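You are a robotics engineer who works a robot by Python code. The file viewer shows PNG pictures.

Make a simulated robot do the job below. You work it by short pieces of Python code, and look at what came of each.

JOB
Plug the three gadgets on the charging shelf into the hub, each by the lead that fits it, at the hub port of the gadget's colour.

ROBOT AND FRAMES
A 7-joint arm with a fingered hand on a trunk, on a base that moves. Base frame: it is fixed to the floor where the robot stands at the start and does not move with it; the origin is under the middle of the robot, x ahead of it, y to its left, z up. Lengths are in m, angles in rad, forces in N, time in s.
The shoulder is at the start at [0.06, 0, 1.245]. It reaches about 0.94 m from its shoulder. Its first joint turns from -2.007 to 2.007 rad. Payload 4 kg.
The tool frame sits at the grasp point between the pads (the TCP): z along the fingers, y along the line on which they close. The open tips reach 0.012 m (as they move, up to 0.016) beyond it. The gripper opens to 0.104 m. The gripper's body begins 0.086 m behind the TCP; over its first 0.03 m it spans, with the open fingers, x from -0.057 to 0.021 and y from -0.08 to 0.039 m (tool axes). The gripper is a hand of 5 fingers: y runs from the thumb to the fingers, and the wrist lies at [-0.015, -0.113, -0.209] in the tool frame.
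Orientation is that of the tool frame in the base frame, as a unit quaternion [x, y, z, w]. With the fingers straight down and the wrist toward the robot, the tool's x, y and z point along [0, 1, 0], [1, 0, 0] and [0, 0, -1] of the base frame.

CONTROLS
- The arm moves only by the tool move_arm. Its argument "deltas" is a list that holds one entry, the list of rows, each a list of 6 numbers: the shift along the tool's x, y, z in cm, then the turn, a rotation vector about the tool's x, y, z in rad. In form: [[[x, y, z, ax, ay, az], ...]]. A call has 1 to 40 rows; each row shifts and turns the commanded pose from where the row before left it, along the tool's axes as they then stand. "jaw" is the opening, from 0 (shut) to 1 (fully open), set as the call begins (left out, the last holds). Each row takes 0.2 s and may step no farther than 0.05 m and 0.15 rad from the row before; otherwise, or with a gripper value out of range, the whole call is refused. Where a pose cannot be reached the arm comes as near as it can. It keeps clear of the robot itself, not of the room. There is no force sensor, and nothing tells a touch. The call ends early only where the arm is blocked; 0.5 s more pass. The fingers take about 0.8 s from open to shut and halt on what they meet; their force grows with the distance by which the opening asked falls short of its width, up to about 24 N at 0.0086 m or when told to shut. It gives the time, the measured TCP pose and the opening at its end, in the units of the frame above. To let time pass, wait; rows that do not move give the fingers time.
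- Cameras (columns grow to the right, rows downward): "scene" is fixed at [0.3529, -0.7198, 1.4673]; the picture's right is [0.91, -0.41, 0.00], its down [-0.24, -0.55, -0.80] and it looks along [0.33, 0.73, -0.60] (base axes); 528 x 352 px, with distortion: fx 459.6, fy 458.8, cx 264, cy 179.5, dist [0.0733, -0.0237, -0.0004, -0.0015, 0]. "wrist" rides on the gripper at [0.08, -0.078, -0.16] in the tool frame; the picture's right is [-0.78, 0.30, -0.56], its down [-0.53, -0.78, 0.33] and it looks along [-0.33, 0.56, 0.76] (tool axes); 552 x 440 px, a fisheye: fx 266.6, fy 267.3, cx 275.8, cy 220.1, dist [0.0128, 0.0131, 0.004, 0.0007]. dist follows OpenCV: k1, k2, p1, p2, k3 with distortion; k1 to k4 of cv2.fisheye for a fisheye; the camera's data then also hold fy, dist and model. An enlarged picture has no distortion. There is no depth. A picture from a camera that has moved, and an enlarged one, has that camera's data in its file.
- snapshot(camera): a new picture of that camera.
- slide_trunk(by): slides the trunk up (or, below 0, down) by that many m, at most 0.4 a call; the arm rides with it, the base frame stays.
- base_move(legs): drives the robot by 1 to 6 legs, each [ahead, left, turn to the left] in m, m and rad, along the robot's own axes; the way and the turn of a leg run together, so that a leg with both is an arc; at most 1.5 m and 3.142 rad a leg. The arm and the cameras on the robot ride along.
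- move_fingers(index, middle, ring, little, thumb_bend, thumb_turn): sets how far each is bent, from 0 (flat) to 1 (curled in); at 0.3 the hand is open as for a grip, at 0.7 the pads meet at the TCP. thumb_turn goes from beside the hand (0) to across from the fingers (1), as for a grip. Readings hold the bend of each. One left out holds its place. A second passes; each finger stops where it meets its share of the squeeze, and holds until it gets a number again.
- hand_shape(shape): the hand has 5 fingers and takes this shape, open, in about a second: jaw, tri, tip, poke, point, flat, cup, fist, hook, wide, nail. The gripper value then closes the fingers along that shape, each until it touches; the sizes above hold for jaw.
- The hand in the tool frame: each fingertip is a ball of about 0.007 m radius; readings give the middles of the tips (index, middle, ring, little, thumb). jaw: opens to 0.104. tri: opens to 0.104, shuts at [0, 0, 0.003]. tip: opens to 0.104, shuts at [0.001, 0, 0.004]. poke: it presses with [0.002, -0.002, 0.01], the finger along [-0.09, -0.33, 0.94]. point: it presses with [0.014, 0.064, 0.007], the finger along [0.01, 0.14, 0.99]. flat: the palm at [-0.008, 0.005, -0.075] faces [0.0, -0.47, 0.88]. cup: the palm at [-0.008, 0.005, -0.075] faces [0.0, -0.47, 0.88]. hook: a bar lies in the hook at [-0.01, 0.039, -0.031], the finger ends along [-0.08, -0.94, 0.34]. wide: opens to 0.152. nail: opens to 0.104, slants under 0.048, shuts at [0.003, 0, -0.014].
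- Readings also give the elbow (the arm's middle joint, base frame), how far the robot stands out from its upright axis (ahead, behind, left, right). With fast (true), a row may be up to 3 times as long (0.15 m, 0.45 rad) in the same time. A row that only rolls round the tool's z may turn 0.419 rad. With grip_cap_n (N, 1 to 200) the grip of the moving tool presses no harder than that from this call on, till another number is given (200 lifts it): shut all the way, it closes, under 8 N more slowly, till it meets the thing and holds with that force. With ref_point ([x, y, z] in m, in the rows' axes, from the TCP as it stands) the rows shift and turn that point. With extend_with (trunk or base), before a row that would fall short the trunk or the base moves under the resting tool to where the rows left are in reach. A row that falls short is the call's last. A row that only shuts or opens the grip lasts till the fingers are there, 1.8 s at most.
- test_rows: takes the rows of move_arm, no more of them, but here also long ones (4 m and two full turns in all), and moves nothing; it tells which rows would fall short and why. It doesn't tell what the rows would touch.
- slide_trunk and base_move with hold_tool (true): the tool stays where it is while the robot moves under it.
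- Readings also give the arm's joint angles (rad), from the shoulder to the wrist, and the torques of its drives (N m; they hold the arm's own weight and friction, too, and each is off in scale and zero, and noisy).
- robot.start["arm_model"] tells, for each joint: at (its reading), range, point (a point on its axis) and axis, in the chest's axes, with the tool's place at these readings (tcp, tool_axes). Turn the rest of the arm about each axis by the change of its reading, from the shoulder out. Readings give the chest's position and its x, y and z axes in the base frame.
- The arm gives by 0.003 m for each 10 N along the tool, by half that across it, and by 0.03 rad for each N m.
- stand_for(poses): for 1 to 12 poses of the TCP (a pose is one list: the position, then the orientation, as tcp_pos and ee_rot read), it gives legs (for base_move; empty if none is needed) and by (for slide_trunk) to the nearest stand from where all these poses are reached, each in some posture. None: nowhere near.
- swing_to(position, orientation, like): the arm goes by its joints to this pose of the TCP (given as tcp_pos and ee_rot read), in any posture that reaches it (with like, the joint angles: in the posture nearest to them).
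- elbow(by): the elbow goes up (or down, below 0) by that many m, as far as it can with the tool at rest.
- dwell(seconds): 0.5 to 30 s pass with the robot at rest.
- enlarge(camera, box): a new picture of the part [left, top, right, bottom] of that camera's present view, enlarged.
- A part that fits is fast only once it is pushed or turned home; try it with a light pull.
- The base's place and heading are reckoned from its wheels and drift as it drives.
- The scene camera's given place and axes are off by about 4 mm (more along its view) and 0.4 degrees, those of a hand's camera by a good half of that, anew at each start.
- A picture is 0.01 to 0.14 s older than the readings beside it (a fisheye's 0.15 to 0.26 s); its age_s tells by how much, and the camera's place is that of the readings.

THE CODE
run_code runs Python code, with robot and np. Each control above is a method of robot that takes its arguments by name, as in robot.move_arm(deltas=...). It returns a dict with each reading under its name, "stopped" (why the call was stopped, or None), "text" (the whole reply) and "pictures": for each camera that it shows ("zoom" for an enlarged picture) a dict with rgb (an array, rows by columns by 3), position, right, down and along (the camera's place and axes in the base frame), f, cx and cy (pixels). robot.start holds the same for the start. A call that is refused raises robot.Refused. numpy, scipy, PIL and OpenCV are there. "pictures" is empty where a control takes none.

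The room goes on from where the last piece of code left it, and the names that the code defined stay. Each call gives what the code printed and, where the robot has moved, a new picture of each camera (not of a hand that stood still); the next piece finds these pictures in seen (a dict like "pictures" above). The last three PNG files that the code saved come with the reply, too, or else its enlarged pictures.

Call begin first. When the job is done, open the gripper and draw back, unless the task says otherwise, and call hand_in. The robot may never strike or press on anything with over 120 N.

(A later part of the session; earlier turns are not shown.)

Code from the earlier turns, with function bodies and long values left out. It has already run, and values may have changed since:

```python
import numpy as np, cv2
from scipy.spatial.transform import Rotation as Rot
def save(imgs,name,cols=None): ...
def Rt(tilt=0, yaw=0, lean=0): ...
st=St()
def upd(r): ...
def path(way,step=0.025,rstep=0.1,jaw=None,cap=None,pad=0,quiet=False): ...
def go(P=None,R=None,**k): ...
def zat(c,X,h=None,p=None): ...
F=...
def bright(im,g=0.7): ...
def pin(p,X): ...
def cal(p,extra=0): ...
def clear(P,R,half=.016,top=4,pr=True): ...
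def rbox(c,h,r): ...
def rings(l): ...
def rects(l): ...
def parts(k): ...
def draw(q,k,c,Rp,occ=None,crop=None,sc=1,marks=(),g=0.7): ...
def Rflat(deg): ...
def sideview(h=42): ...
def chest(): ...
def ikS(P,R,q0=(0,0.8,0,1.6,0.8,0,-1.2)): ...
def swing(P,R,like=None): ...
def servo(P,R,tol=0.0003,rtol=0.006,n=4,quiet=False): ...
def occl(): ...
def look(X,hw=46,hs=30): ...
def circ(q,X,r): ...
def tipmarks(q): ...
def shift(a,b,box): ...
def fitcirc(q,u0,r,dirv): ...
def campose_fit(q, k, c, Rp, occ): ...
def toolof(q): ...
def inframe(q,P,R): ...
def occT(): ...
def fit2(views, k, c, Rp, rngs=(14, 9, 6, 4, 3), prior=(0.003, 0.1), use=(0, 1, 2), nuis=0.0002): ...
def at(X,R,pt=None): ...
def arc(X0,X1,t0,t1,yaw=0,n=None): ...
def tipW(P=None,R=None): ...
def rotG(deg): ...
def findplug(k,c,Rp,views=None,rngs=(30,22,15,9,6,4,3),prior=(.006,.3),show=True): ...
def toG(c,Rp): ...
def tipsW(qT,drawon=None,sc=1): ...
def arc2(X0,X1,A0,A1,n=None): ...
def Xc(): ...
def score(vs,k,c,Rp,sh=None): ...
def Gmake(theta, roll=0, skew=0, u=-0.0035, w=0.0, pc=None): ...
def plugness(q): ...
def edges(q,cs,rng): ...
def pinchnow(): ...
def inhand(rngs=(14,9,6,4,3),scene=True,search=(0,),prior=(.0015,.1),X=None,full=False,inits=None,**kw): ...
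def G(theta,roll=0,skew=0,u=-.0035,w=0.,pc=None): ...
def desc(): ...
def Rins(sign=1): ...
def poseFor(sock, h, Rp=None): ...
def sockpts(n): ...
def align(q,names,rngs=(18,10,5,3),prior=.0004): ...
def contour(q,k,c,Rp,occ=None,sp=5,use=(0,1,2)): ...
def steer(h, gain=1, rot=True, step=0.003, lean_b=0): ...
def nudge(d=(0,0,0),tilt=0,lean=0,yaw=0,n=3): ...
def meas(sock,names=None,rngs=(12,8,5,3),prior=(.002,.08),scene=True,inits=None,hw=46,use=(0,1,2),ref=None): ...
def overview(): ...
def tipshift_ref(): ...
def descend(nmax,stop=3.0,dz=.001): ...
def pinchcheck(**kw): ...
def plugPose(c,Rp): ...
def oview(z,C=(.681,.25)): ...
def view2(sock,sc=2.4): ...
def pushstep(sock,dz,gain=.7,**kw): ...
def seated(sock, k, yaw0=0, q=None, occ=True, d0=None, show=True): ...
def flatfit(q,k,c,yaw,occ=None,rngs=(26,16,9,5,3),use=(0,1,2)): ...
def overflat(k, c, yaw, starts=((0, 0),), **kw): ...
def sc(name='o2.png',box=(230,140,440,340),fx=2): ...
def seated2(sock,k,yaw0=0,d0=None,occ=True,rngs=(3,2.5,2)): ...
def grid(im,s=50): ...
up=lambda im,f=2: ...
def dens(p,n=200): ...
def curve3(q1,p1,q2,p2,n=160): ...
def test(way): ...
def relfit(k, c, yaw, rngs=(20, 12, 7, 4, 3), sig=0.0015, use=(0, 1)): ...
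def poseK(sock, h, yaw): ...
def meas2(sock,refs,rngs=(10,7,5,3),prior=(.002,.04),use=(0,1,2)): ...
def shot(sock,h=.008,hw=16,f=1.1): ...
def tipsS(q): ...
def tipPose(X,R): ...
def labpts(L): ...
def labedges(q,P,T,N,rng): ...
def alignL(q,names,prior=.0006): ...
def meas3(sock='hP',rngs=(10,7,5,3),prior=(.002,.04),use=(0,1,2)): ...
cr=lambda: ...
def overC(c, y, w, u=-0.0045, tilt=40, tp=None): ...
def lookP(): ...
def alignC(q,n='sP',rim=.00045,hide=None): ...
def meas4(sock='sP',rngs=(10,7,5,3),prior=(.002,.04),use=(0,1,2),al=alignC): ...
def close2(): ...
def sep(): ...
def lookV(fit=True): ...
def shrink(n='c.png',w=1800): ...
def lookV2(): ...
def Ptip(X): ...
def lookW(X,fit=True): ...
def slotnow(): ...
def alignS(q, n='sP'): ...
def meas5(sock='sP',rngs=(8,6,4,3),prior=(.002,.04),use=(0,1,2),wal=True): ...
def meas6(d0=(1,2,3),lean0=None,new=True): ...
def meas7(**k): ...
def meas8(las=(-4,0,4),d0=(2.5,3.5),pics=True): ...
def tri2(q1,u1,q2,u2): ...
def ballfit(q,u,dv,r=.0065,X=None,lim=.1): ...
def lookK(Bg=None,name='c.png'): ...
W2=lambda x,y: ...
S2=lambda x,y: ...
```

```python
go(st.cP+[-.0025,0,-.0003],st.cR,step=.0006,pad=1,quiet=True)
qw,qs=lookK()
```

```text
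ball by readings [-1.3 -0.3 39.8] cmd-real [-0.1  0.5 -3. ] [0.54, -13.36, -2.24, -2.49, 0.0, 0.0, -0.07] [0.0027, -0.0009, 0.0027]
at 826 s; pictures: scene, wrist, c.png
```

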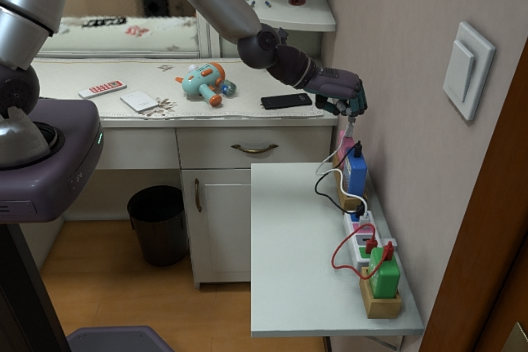

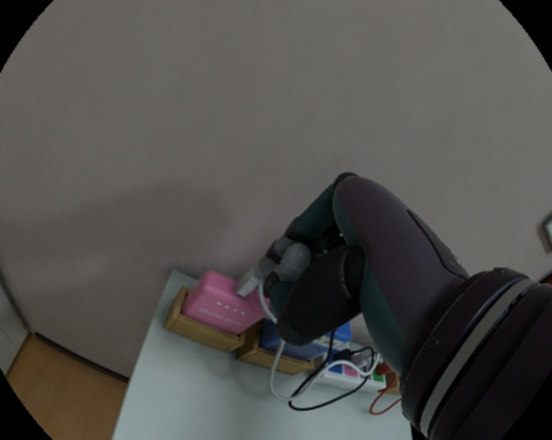

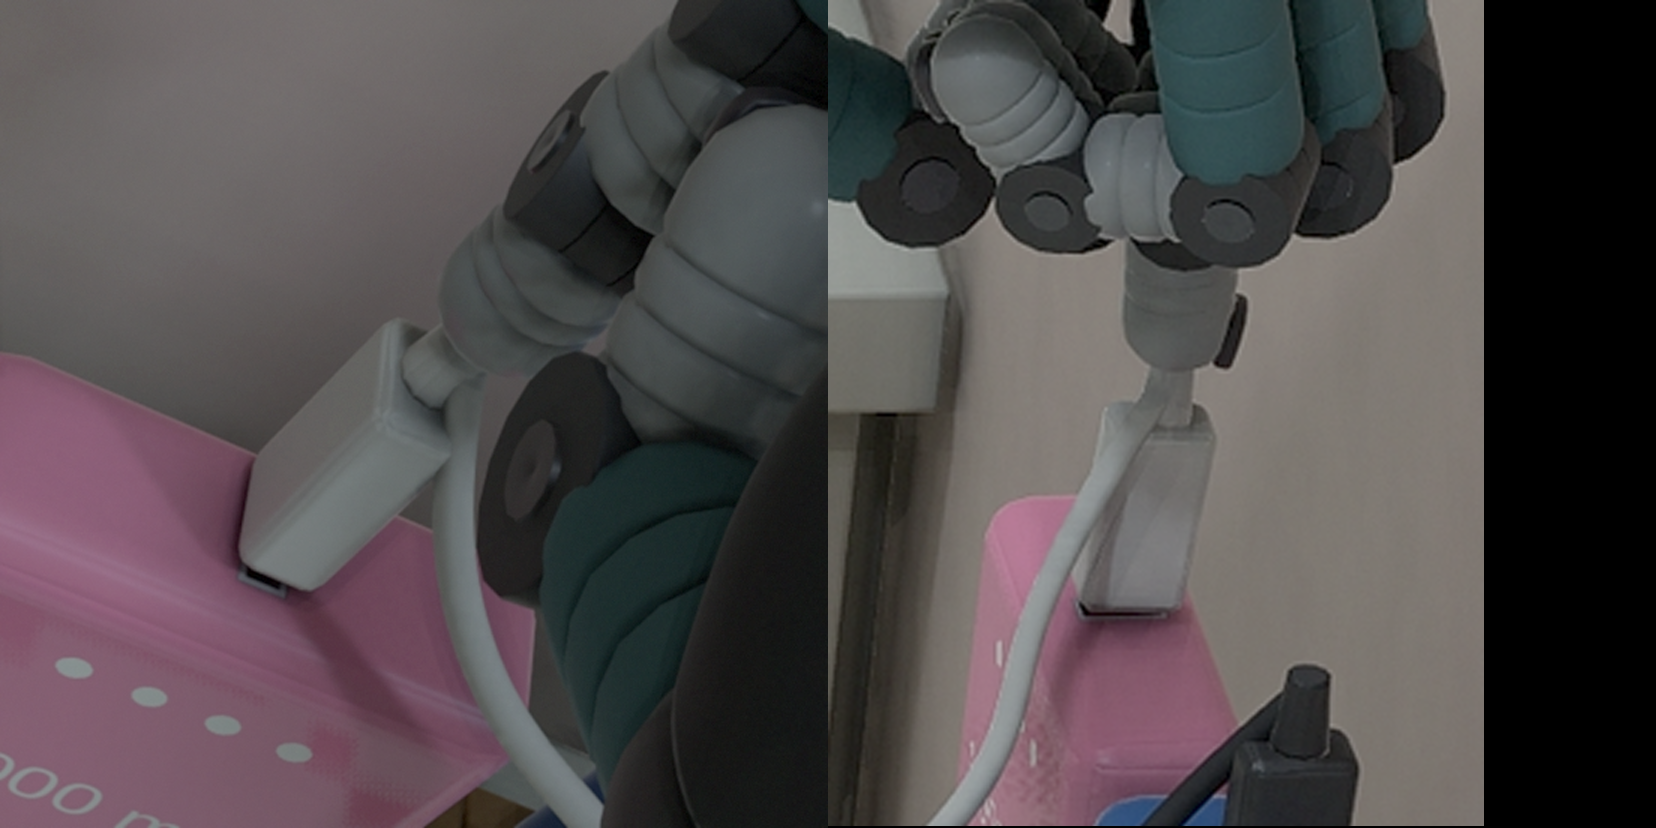

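```python
go(st.cP+[-.0018,0,-.002],st.cR,step=.0006,pad=1,quiet=True)
qw,qs=lookK()
```

```text
ball by readings [-3.9  0.4 37.2] cmd-real [ 0.7 -0.3 -2.4] [-0.04, -12.84, -1.85, -1.89, -0.11, 0.21, -0.08] [0.0026, -0.0025, 0.0024]
at 828 s; pictures: scene, wrist, c.png
```

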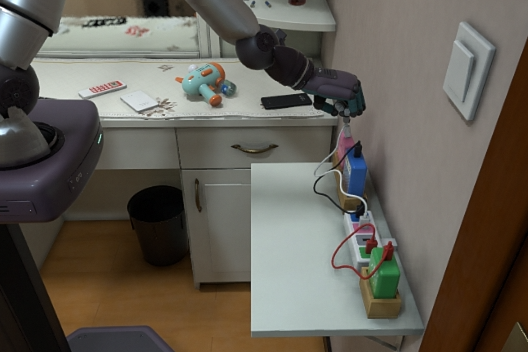

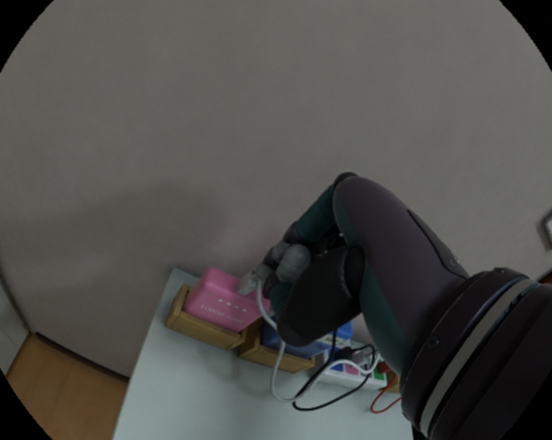

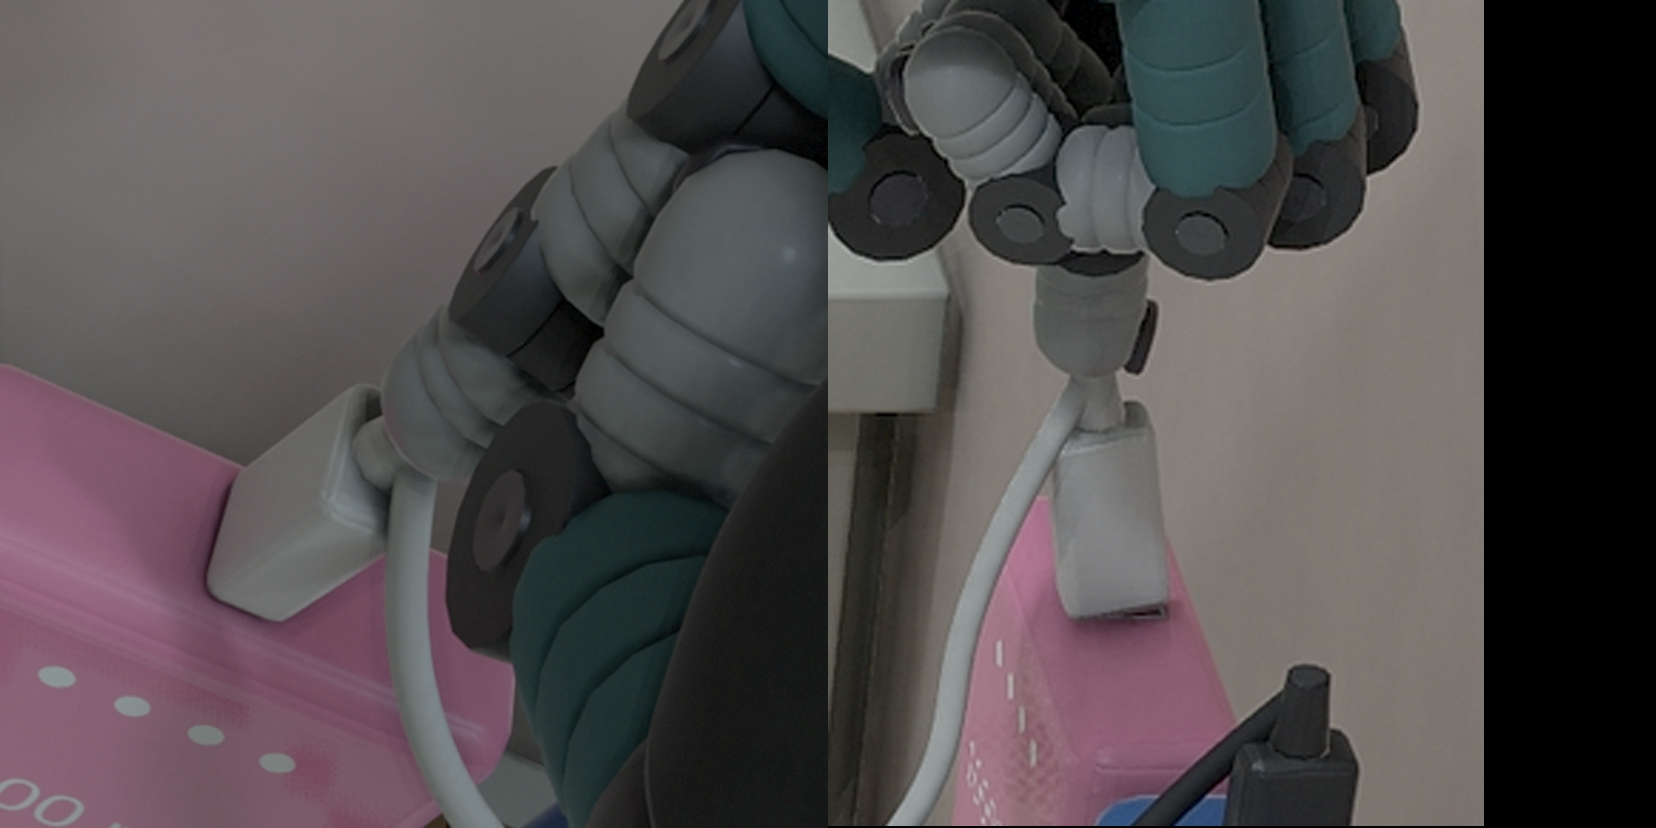

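```python
go(st.cP+[.003,0,.001],st.cR,step=.0006,pad=1,quiet=True)
qw,qs=lookK()
```

```text
ball by readings [ 0.1  0.2 36.8] cmd-real [-0.3 -0.1 -1. ] [0.22, -13.66, -2.31, -2.49, -0.02, 0.04, -0.07] [0.0016, 0.0032, 0.0037]
at 830 s; pictures: scene, wrist, c.png
```

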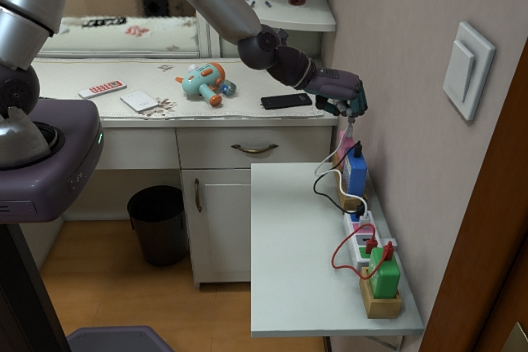

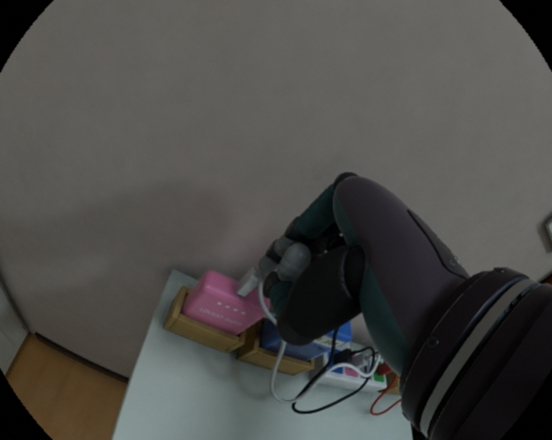

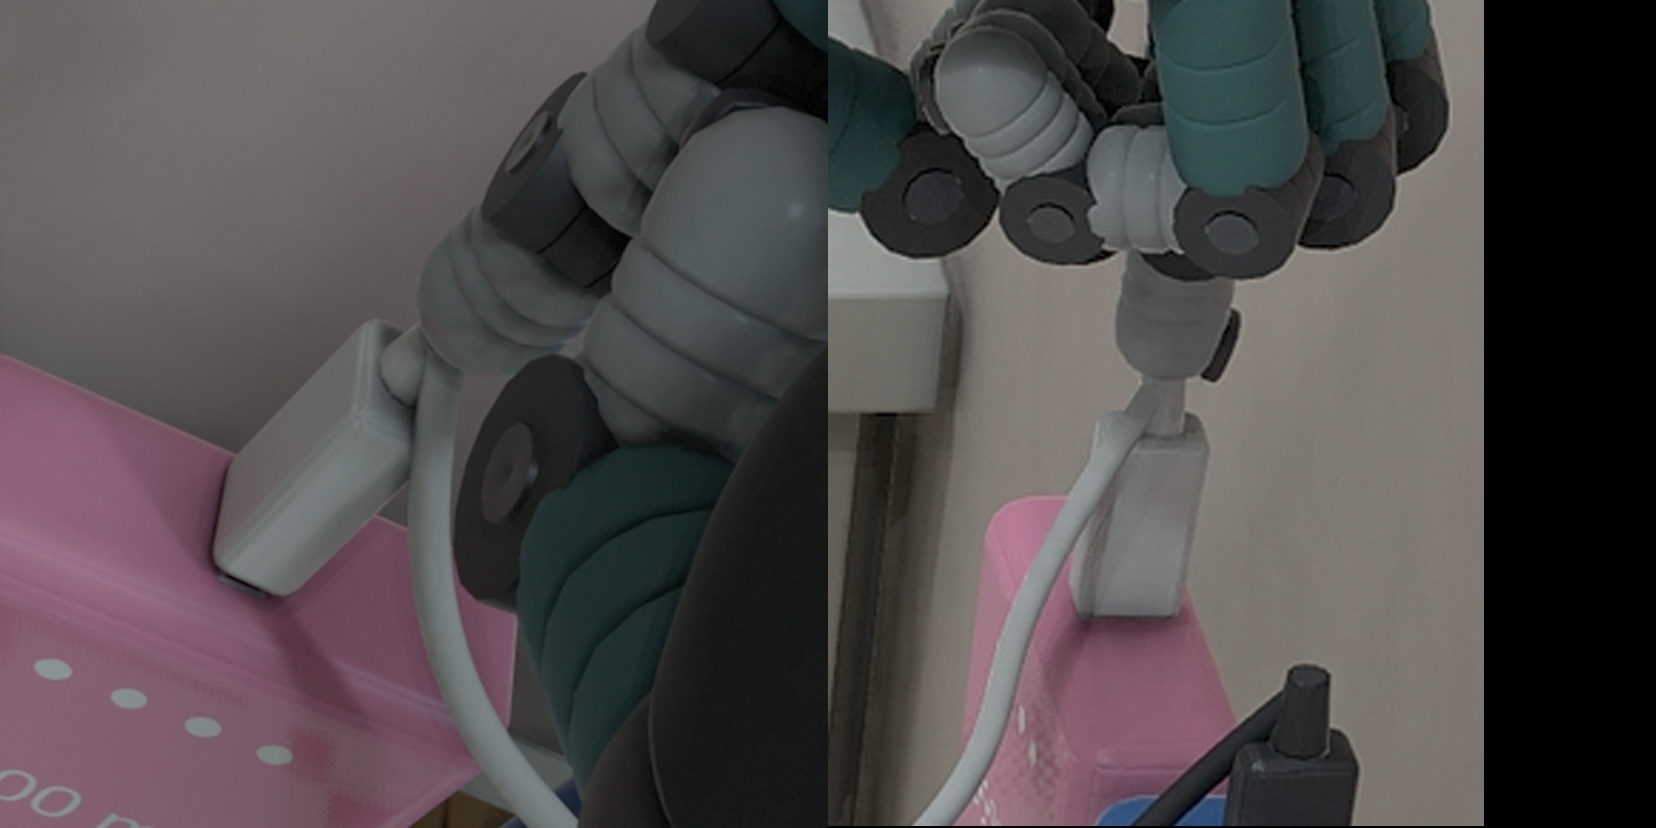

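```python
go(st.cP+[-.0013,0,-.0025],st.cR,step=.0006,pad=1,quiet=True)
qw,qs=lookK()
```

```text
ball by readings [-1.4  0.  36.3] cmd-real [-0.   0.2 -3. ] [0.33, -12.2, -1.67, -1.09, -0.27, 0.6, -0.16] [0.0037, -0.0017, 0.0026]
at 832 s; pictures: scene, wrist, c.png
```

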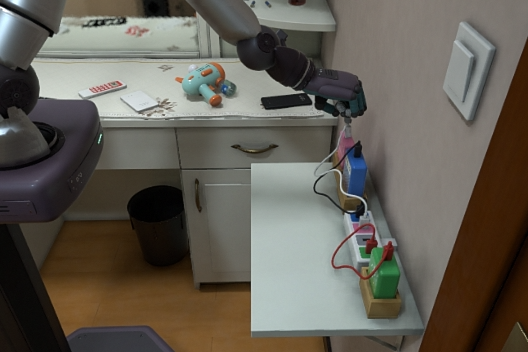

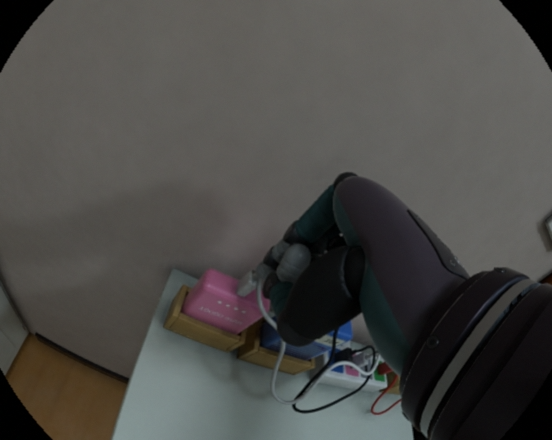

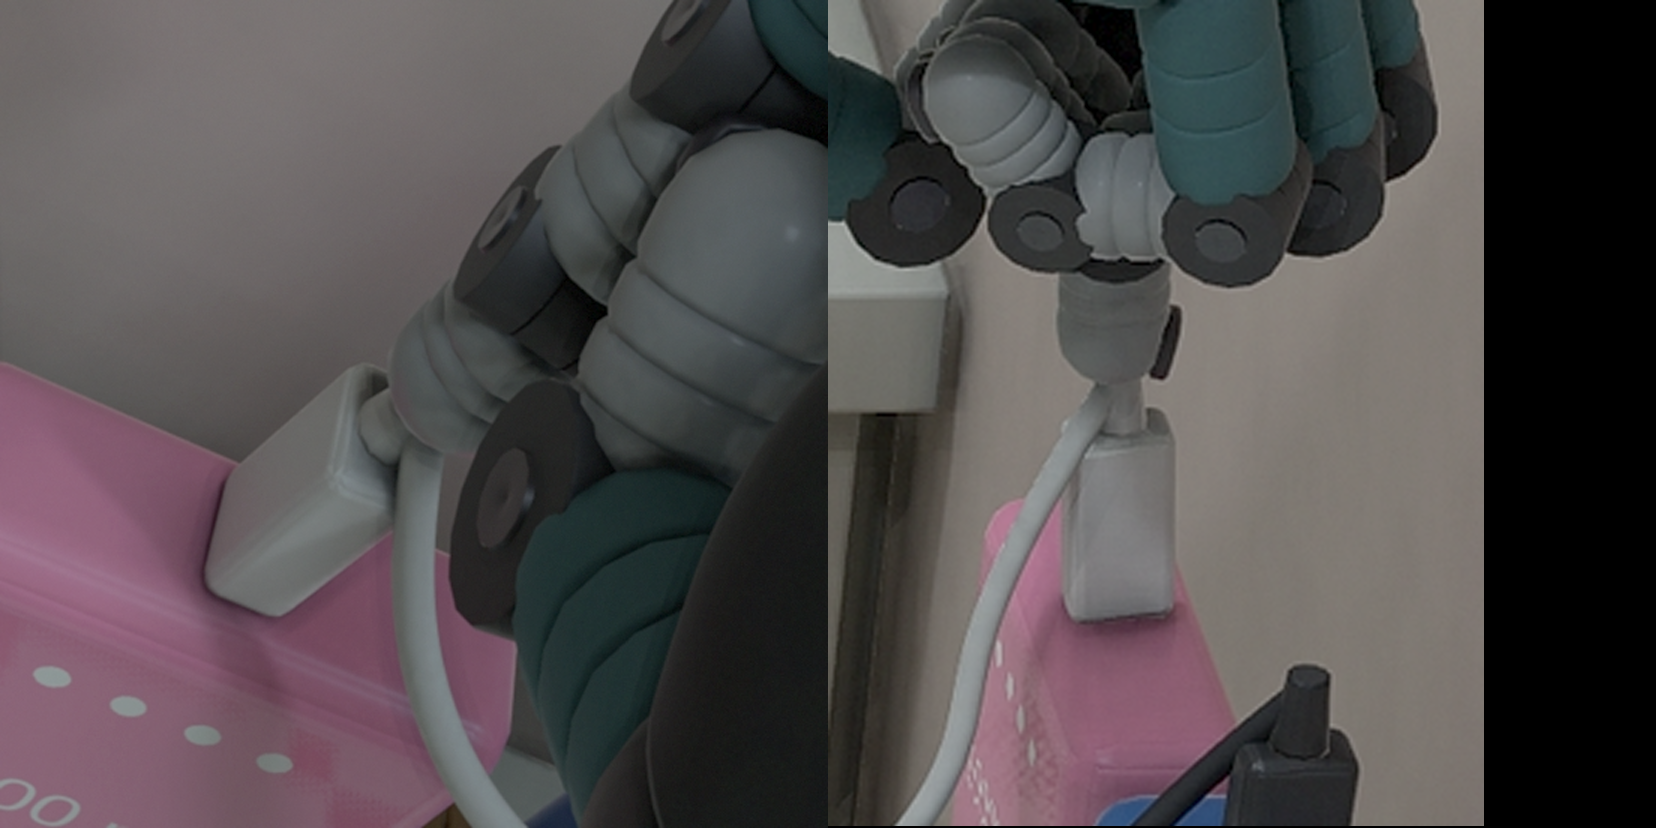

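```python
go(st.cP+[.0015,0,-.0003],st.cR,step=.0005,pad=1,quiet=True)
qw,qs=lookK()
```

```text
ball by readings [-0.6  0.3 36.8] cmd-real [ 0.6 -0.1 -3.8] [0.28, -12.5, -1.64, -1.39, -0.22, 0.46, -0.14] [0.002, 0.0015, 0.0041]
at 834 s; pictures: scene, wrist, c.png
```

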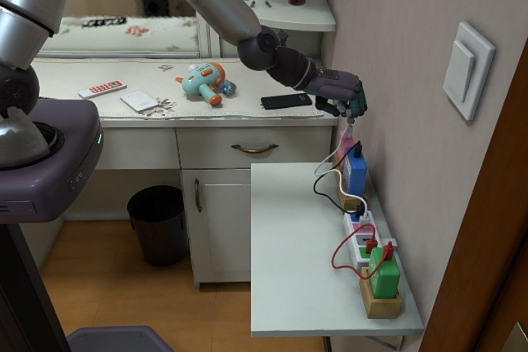

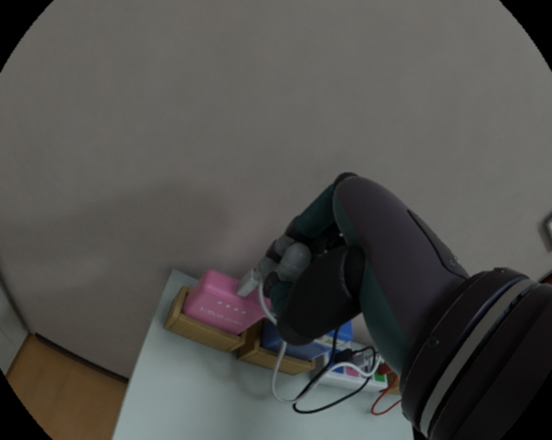

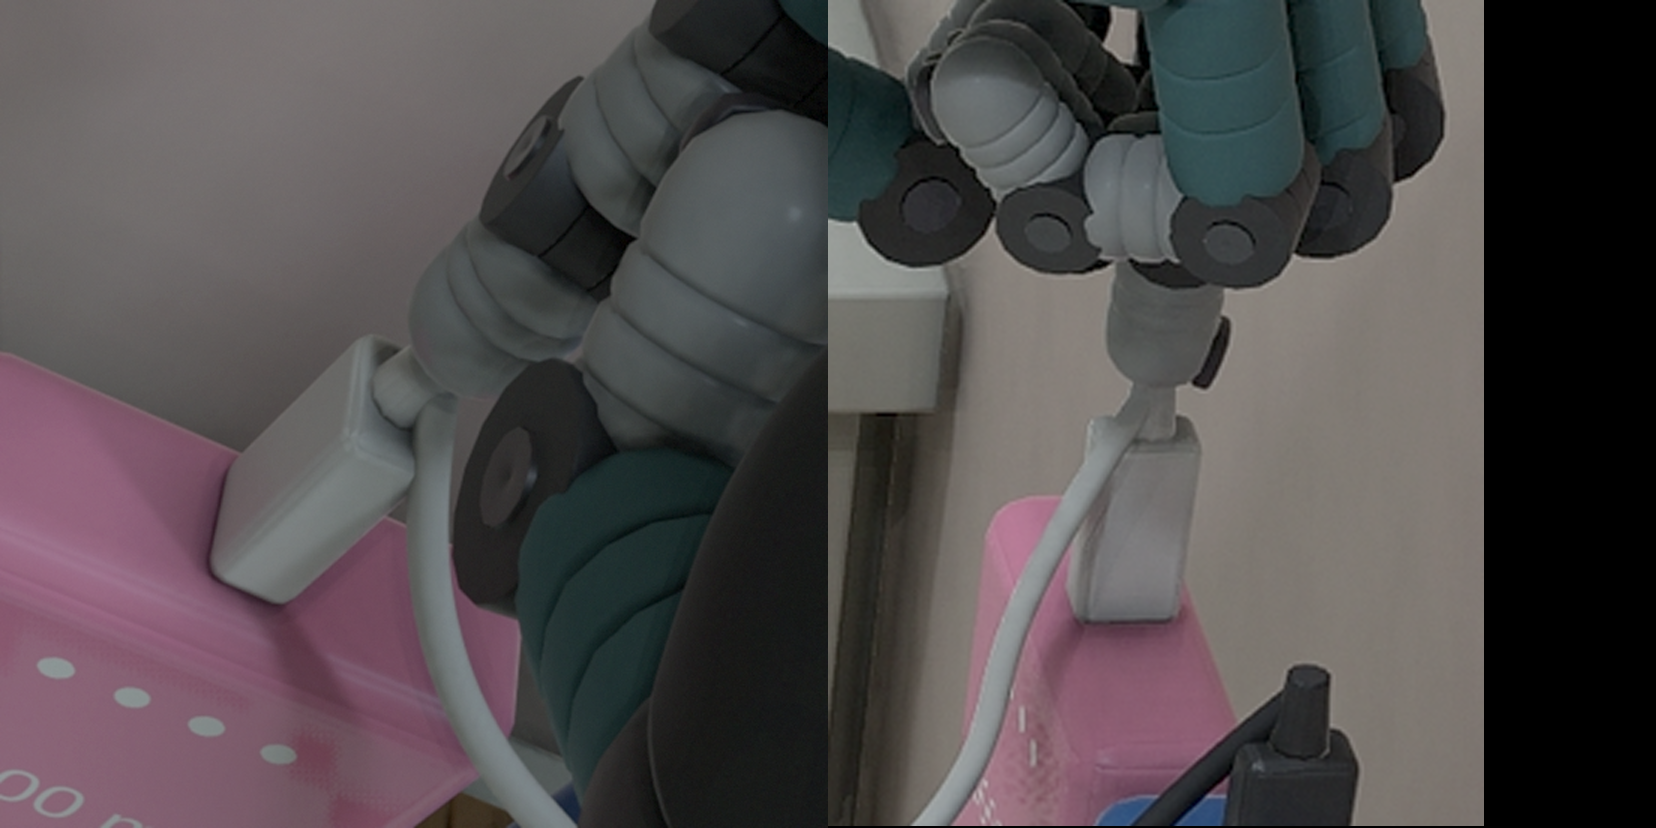

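```python
go(st.cP+[-.0004,0,-.0025],st.cR,step=.0006,pad=1,quiet=True)
qw,qs=lookK()
```

```text
ball by readings [ 0.9  1.4 37. ] cmd-real [-1.3 -1.2 -6.5] [0.12, -10.4, -0.65, -0.27, -0.54, 1.03, -0.2] [0.0028, -0.001, 0.0026]
at 836 s; pictures: scene, wrist, c.png
```

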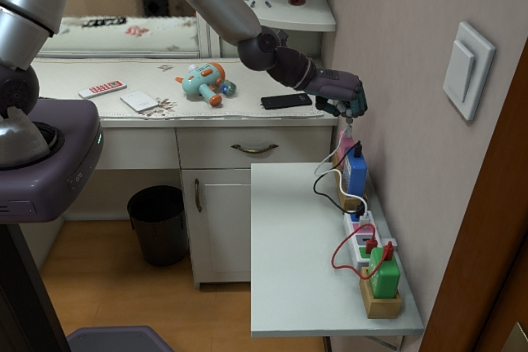

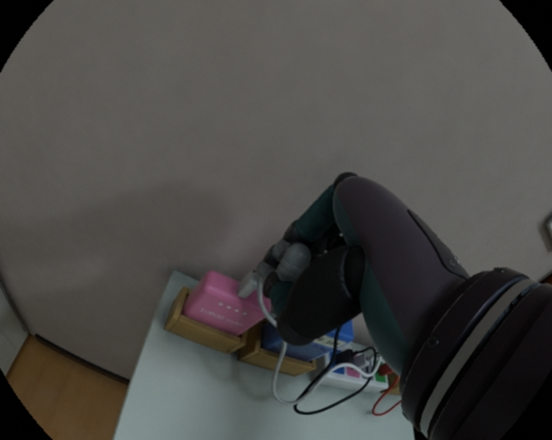

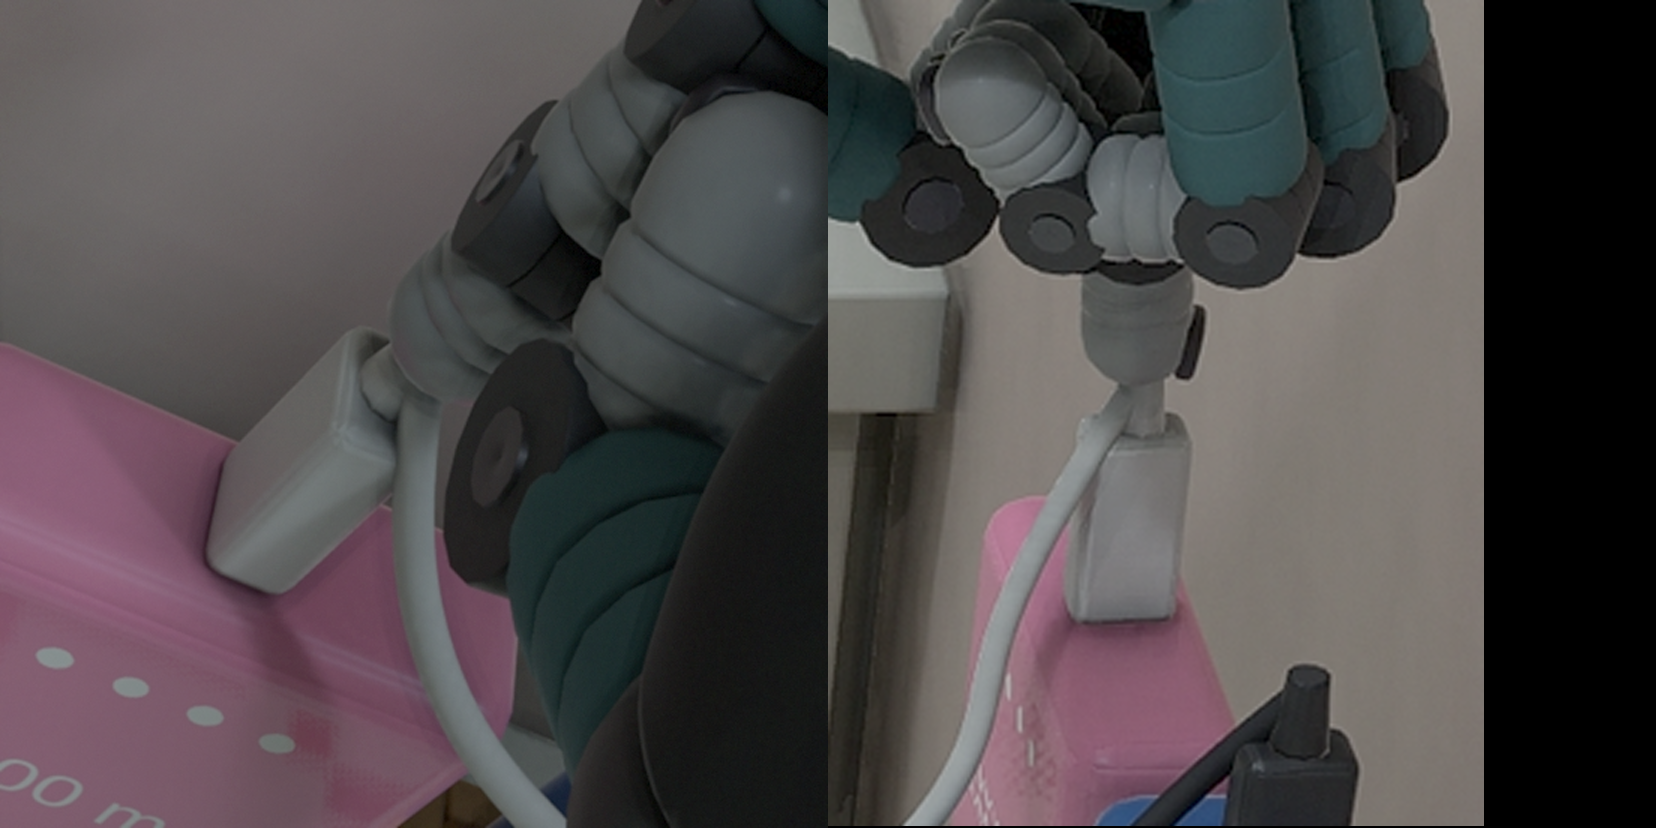

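```python
go(st.cP+[.0006,0,0],st.cR,step=.0004,pad=1,quiet=True)
qw,qs=lookK(name='a.png')
go(st.cP+[.0004,0,.009],st.cR,step=.002,quiet=True)
go(st.cP+[0,0,.025],st.cR,step=.01,pad=1,quiet=True)
upd(robot.dwell(seconds=1))
F['sP']=F['sP']-[.0004,.0001,0]
st.col='white';im=seated2('sP','C',occ=False)
qs=cal(zat('scene',F['sP']+[0,0,.012],30));qw=cal(zat('wrist',F['sP']+[0,0,.012],44))
save([im,up(bright(qs['rgb'])[100:260,190:340],5),up(bright(qw['rgb']),1.0)],'c.png');shrink()
```

```text
ball by readings [ 0.9  1.2 37.1] cmd-real [-0.7 -1.  -6.5] [0.38, -10.33, -0.96, -0.4, -0.42, 0.94, -0.17] [0.0017, 0.0014, 0.003]
sP: depth 6.69 of 6.7 mm, yaw -11.1, lean [ 0.  -0.7]
at 841 s; pictures: scene, wrist, a.png, c.png
```

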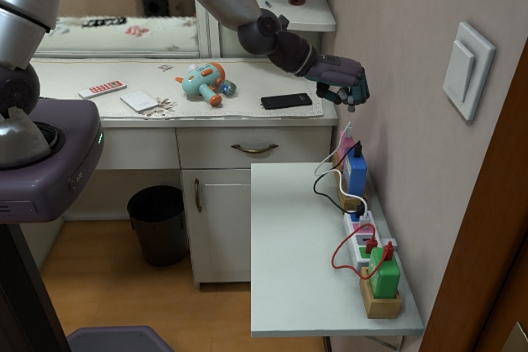

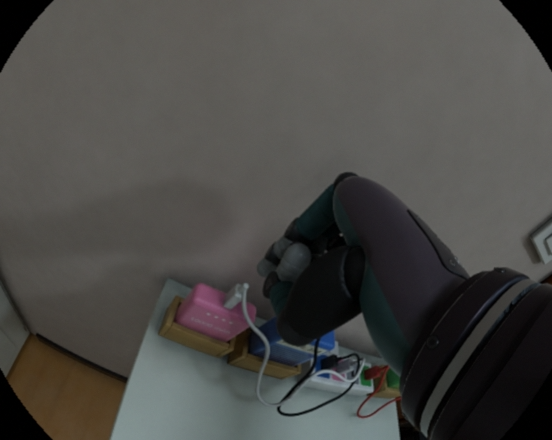

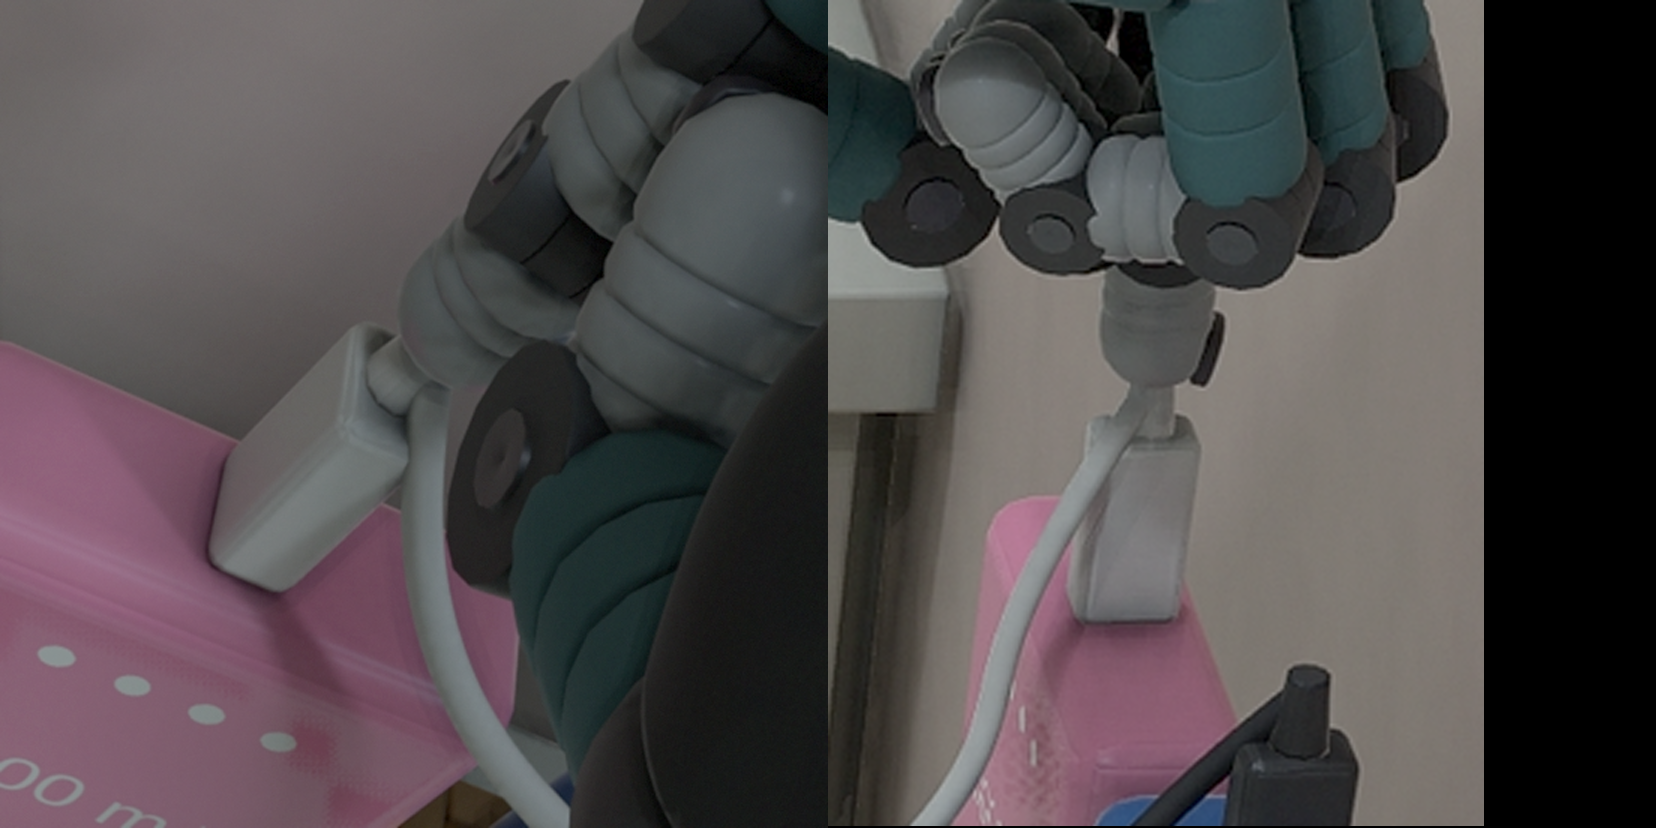

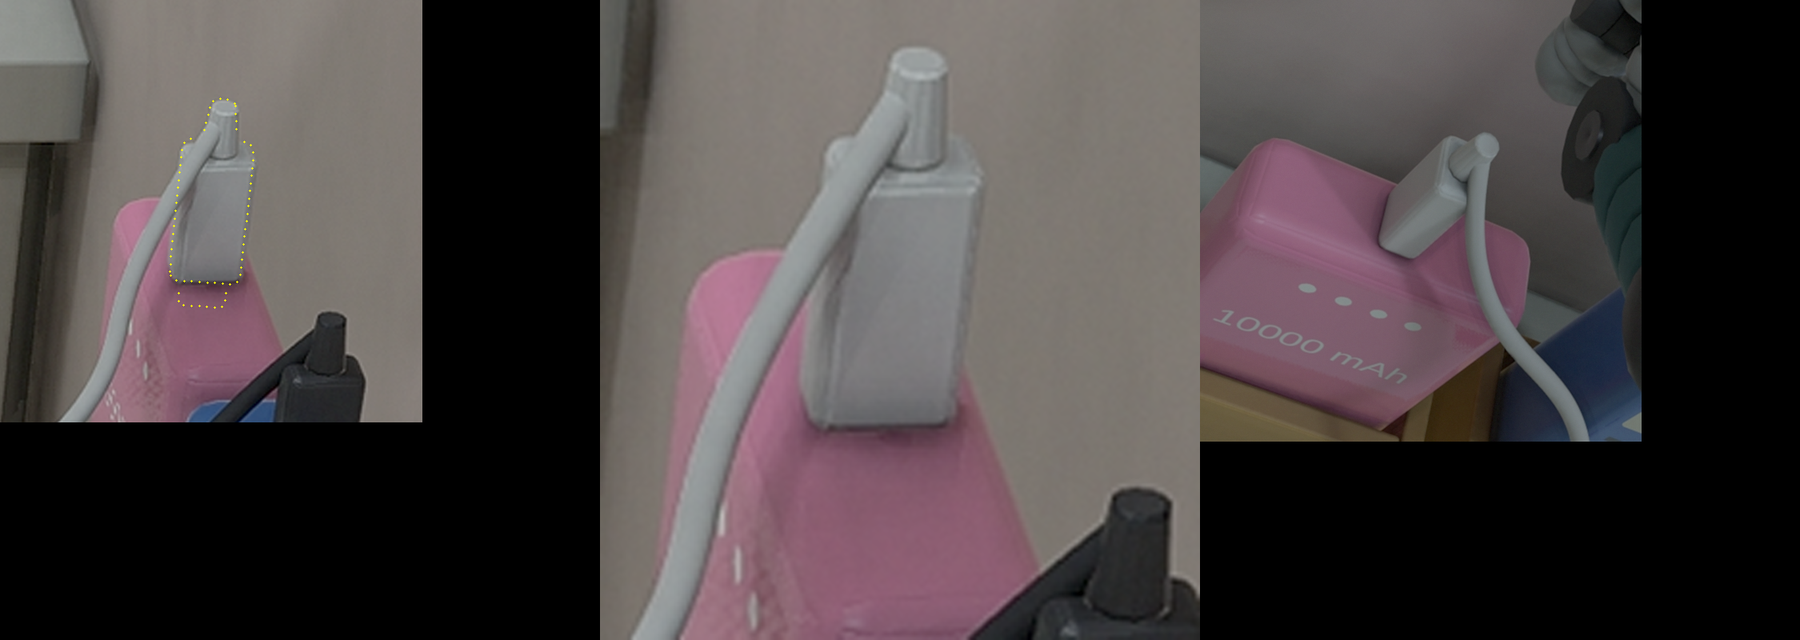

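```python
Rv=Rot.from_rotvec(np.radians([0,-28,0])).as_matrix()@Rt(-56);camT=np.array([.08,-.078,-.16])
Pv=np.array([.765,.325,0]);Pv[2]=.9805-(Rv@camT)[2]+.0015
print(Pv,Pv+Rv@camT)
way=[(np.array([.765,.31,1.07]),st.cR),(Pv+[0,0,.06],Rv),(Pv,Rv)];test(way);clear(Pv,Rv,half=.012)
```

```text
[0.765  0.325  0.9982] [0.6853 0.5024 0.982 ]
every row is in reach
fingertips at the last pose, as now bent (base frame): [[0.831, 0.0, 0.994], [0.826, 0.041, 1.024], [0.815, 0.043, 1.039], [0.807, 0.045, 1.05], [0.835, 0.041, 1.011]]
 clear [(24.8, 'index', 'pink'), (28.3, 'thumb', 'pink'), (56.3, 'index', 'wall'), (58.7, 'mid', 'pink')]
at 841 s; pictures: scene, wrist
```

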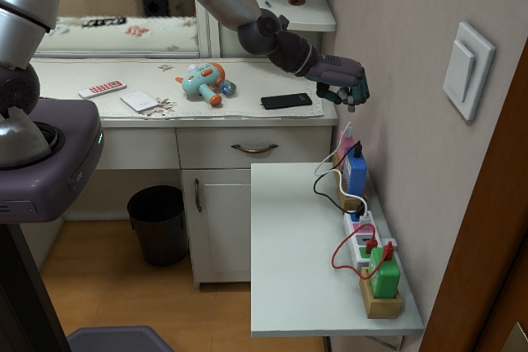

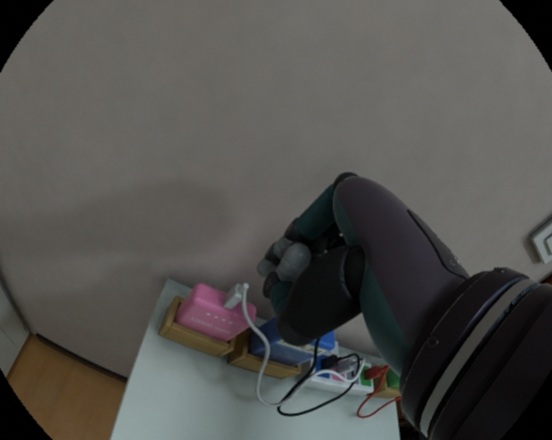

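```python
path(way,step=.02,rstep=.08,pad=1);upd(robot.dwell(seconds=.7))
qw=cal(zat('wrist',F['sP']+[0,0,.008],44));print(qw['position'].round(3))
im=up(bright(qw['rgb']),1.6)
u=pin(qw,F['sP']).astype(int);z=up(bright(qw['rgb'])[u[1]-70:u[1]+70,u[0]-70:u[0]+70],6.3)
save([im,z],'c.png');shrink()
```

```text
P [0.7631 0.3231 0.9968] err mm [-1.9 -1.9 -1.4] rot deg [-0.13 -0.09 -0.33] open 0.0 q [-1.445, 1.62, -1.3, 1.342, -0.115, 0.831, 1.016]
[0.684 0.502 0.978]
at 847 s; pictures: scene, wrist, c.png
```

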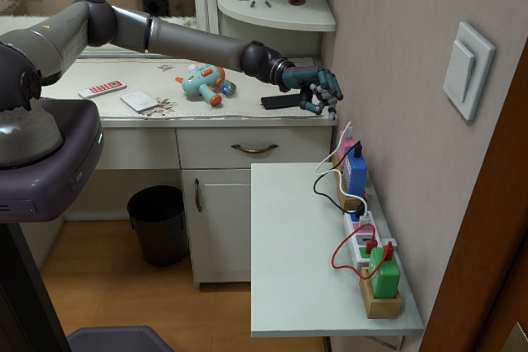

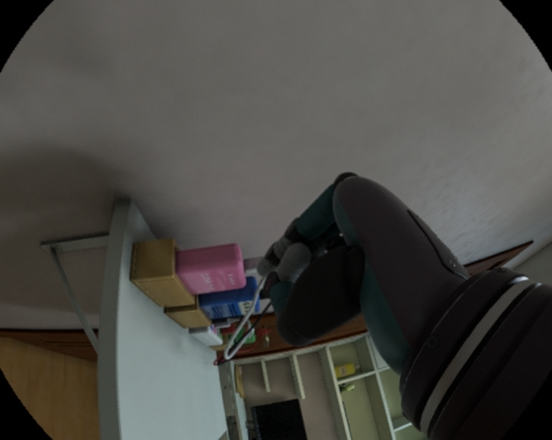

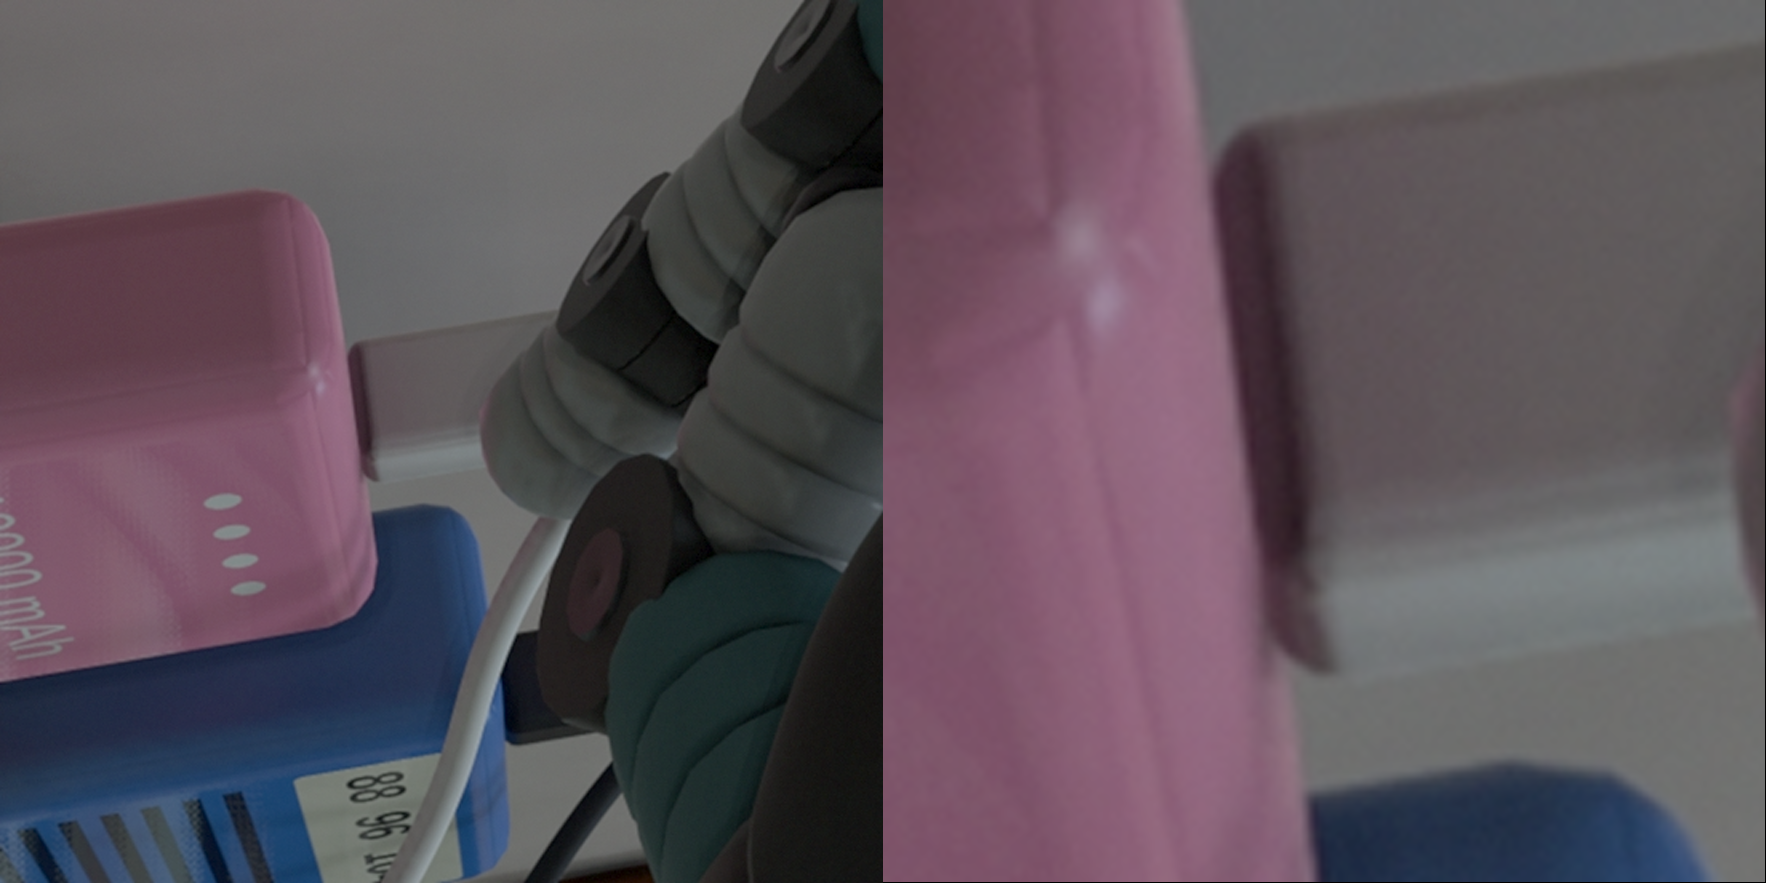

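```python
go(st.cP+[-.012,0,.0135],st.cR,step=.008,pad=1,quiet=True);upd(robot.dwell(seconds=.7))
qw=cal(zat('wrist',F['sB']+[0,0,.004],44));print(qw['position'].round(3))
u=pin(qw,F['sB']).astype(int);z=up(bright(qw['rgb'])[u[1]-70:u[1]+70,u[0]-70:u[0]+70],5);save([up(bright(qw['rgb']),1.27),z],'a.png')
way=[(st.cP+[-.03,0,.08],st.cR),(np.array([.64,.2,1.12]),Rt(0))];test(way)
path(way,step=.025,rstep=.08,pad=1);upd(robot.dwell(seconds=.7))
ims=[]
for s,k,c in(('hG','A','red'),('sG','R','red'),('hB','A','black'),('sB','K','black'),('hP','A','white'),('sP','C','white')):
    st.col=c;ims.append(seated2(s,k,occ=False))
save(ims,'c.png',cols=3)
```

```text
[0.672 0.503 0.992]
every row is in reach
fingertips at the last pose, as now bent (base frame): [[0.667, -0.062, 1.116], [0.659, -0.07, 1.167], [0.65, -0.083, 1.175], [0.644, -0.094, 1.182], [0.666, -0.057, 1.16]]
P [0.6376 0.2018 1.1213] err mm [-2.4  1.8  1.3] rot deg [-0.35  0.09 -0.1 ] open 0.0 q [-1.395, 0.126, -1.204, 2.094, -0.066, 0.374, 0.284]
hG: depth 9.30 of 9.0 mm, yaw -2.2, lean [0.2 0.5]
sG: depth 14.20 of 13.9 mm, yaw 4.4, lean [0.2 0.2]
hB: depth 9.56 of 9.0 mm, yaw 2.8, lean [0.  0.1]
sB: depth 9.42 of 9.0 mm, yaw 2.3, lean [0.3 0.9]
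hP: depth 8.58 of 9.0 mm, yaw 3.0, lean [0.3 0. ]
sP: depth 6.64 of 6.7 mm, yaw 4.6, lean [ 0.2 -0.3]
at 853 s; pictures: scene, wrist, a.png, c.png
```

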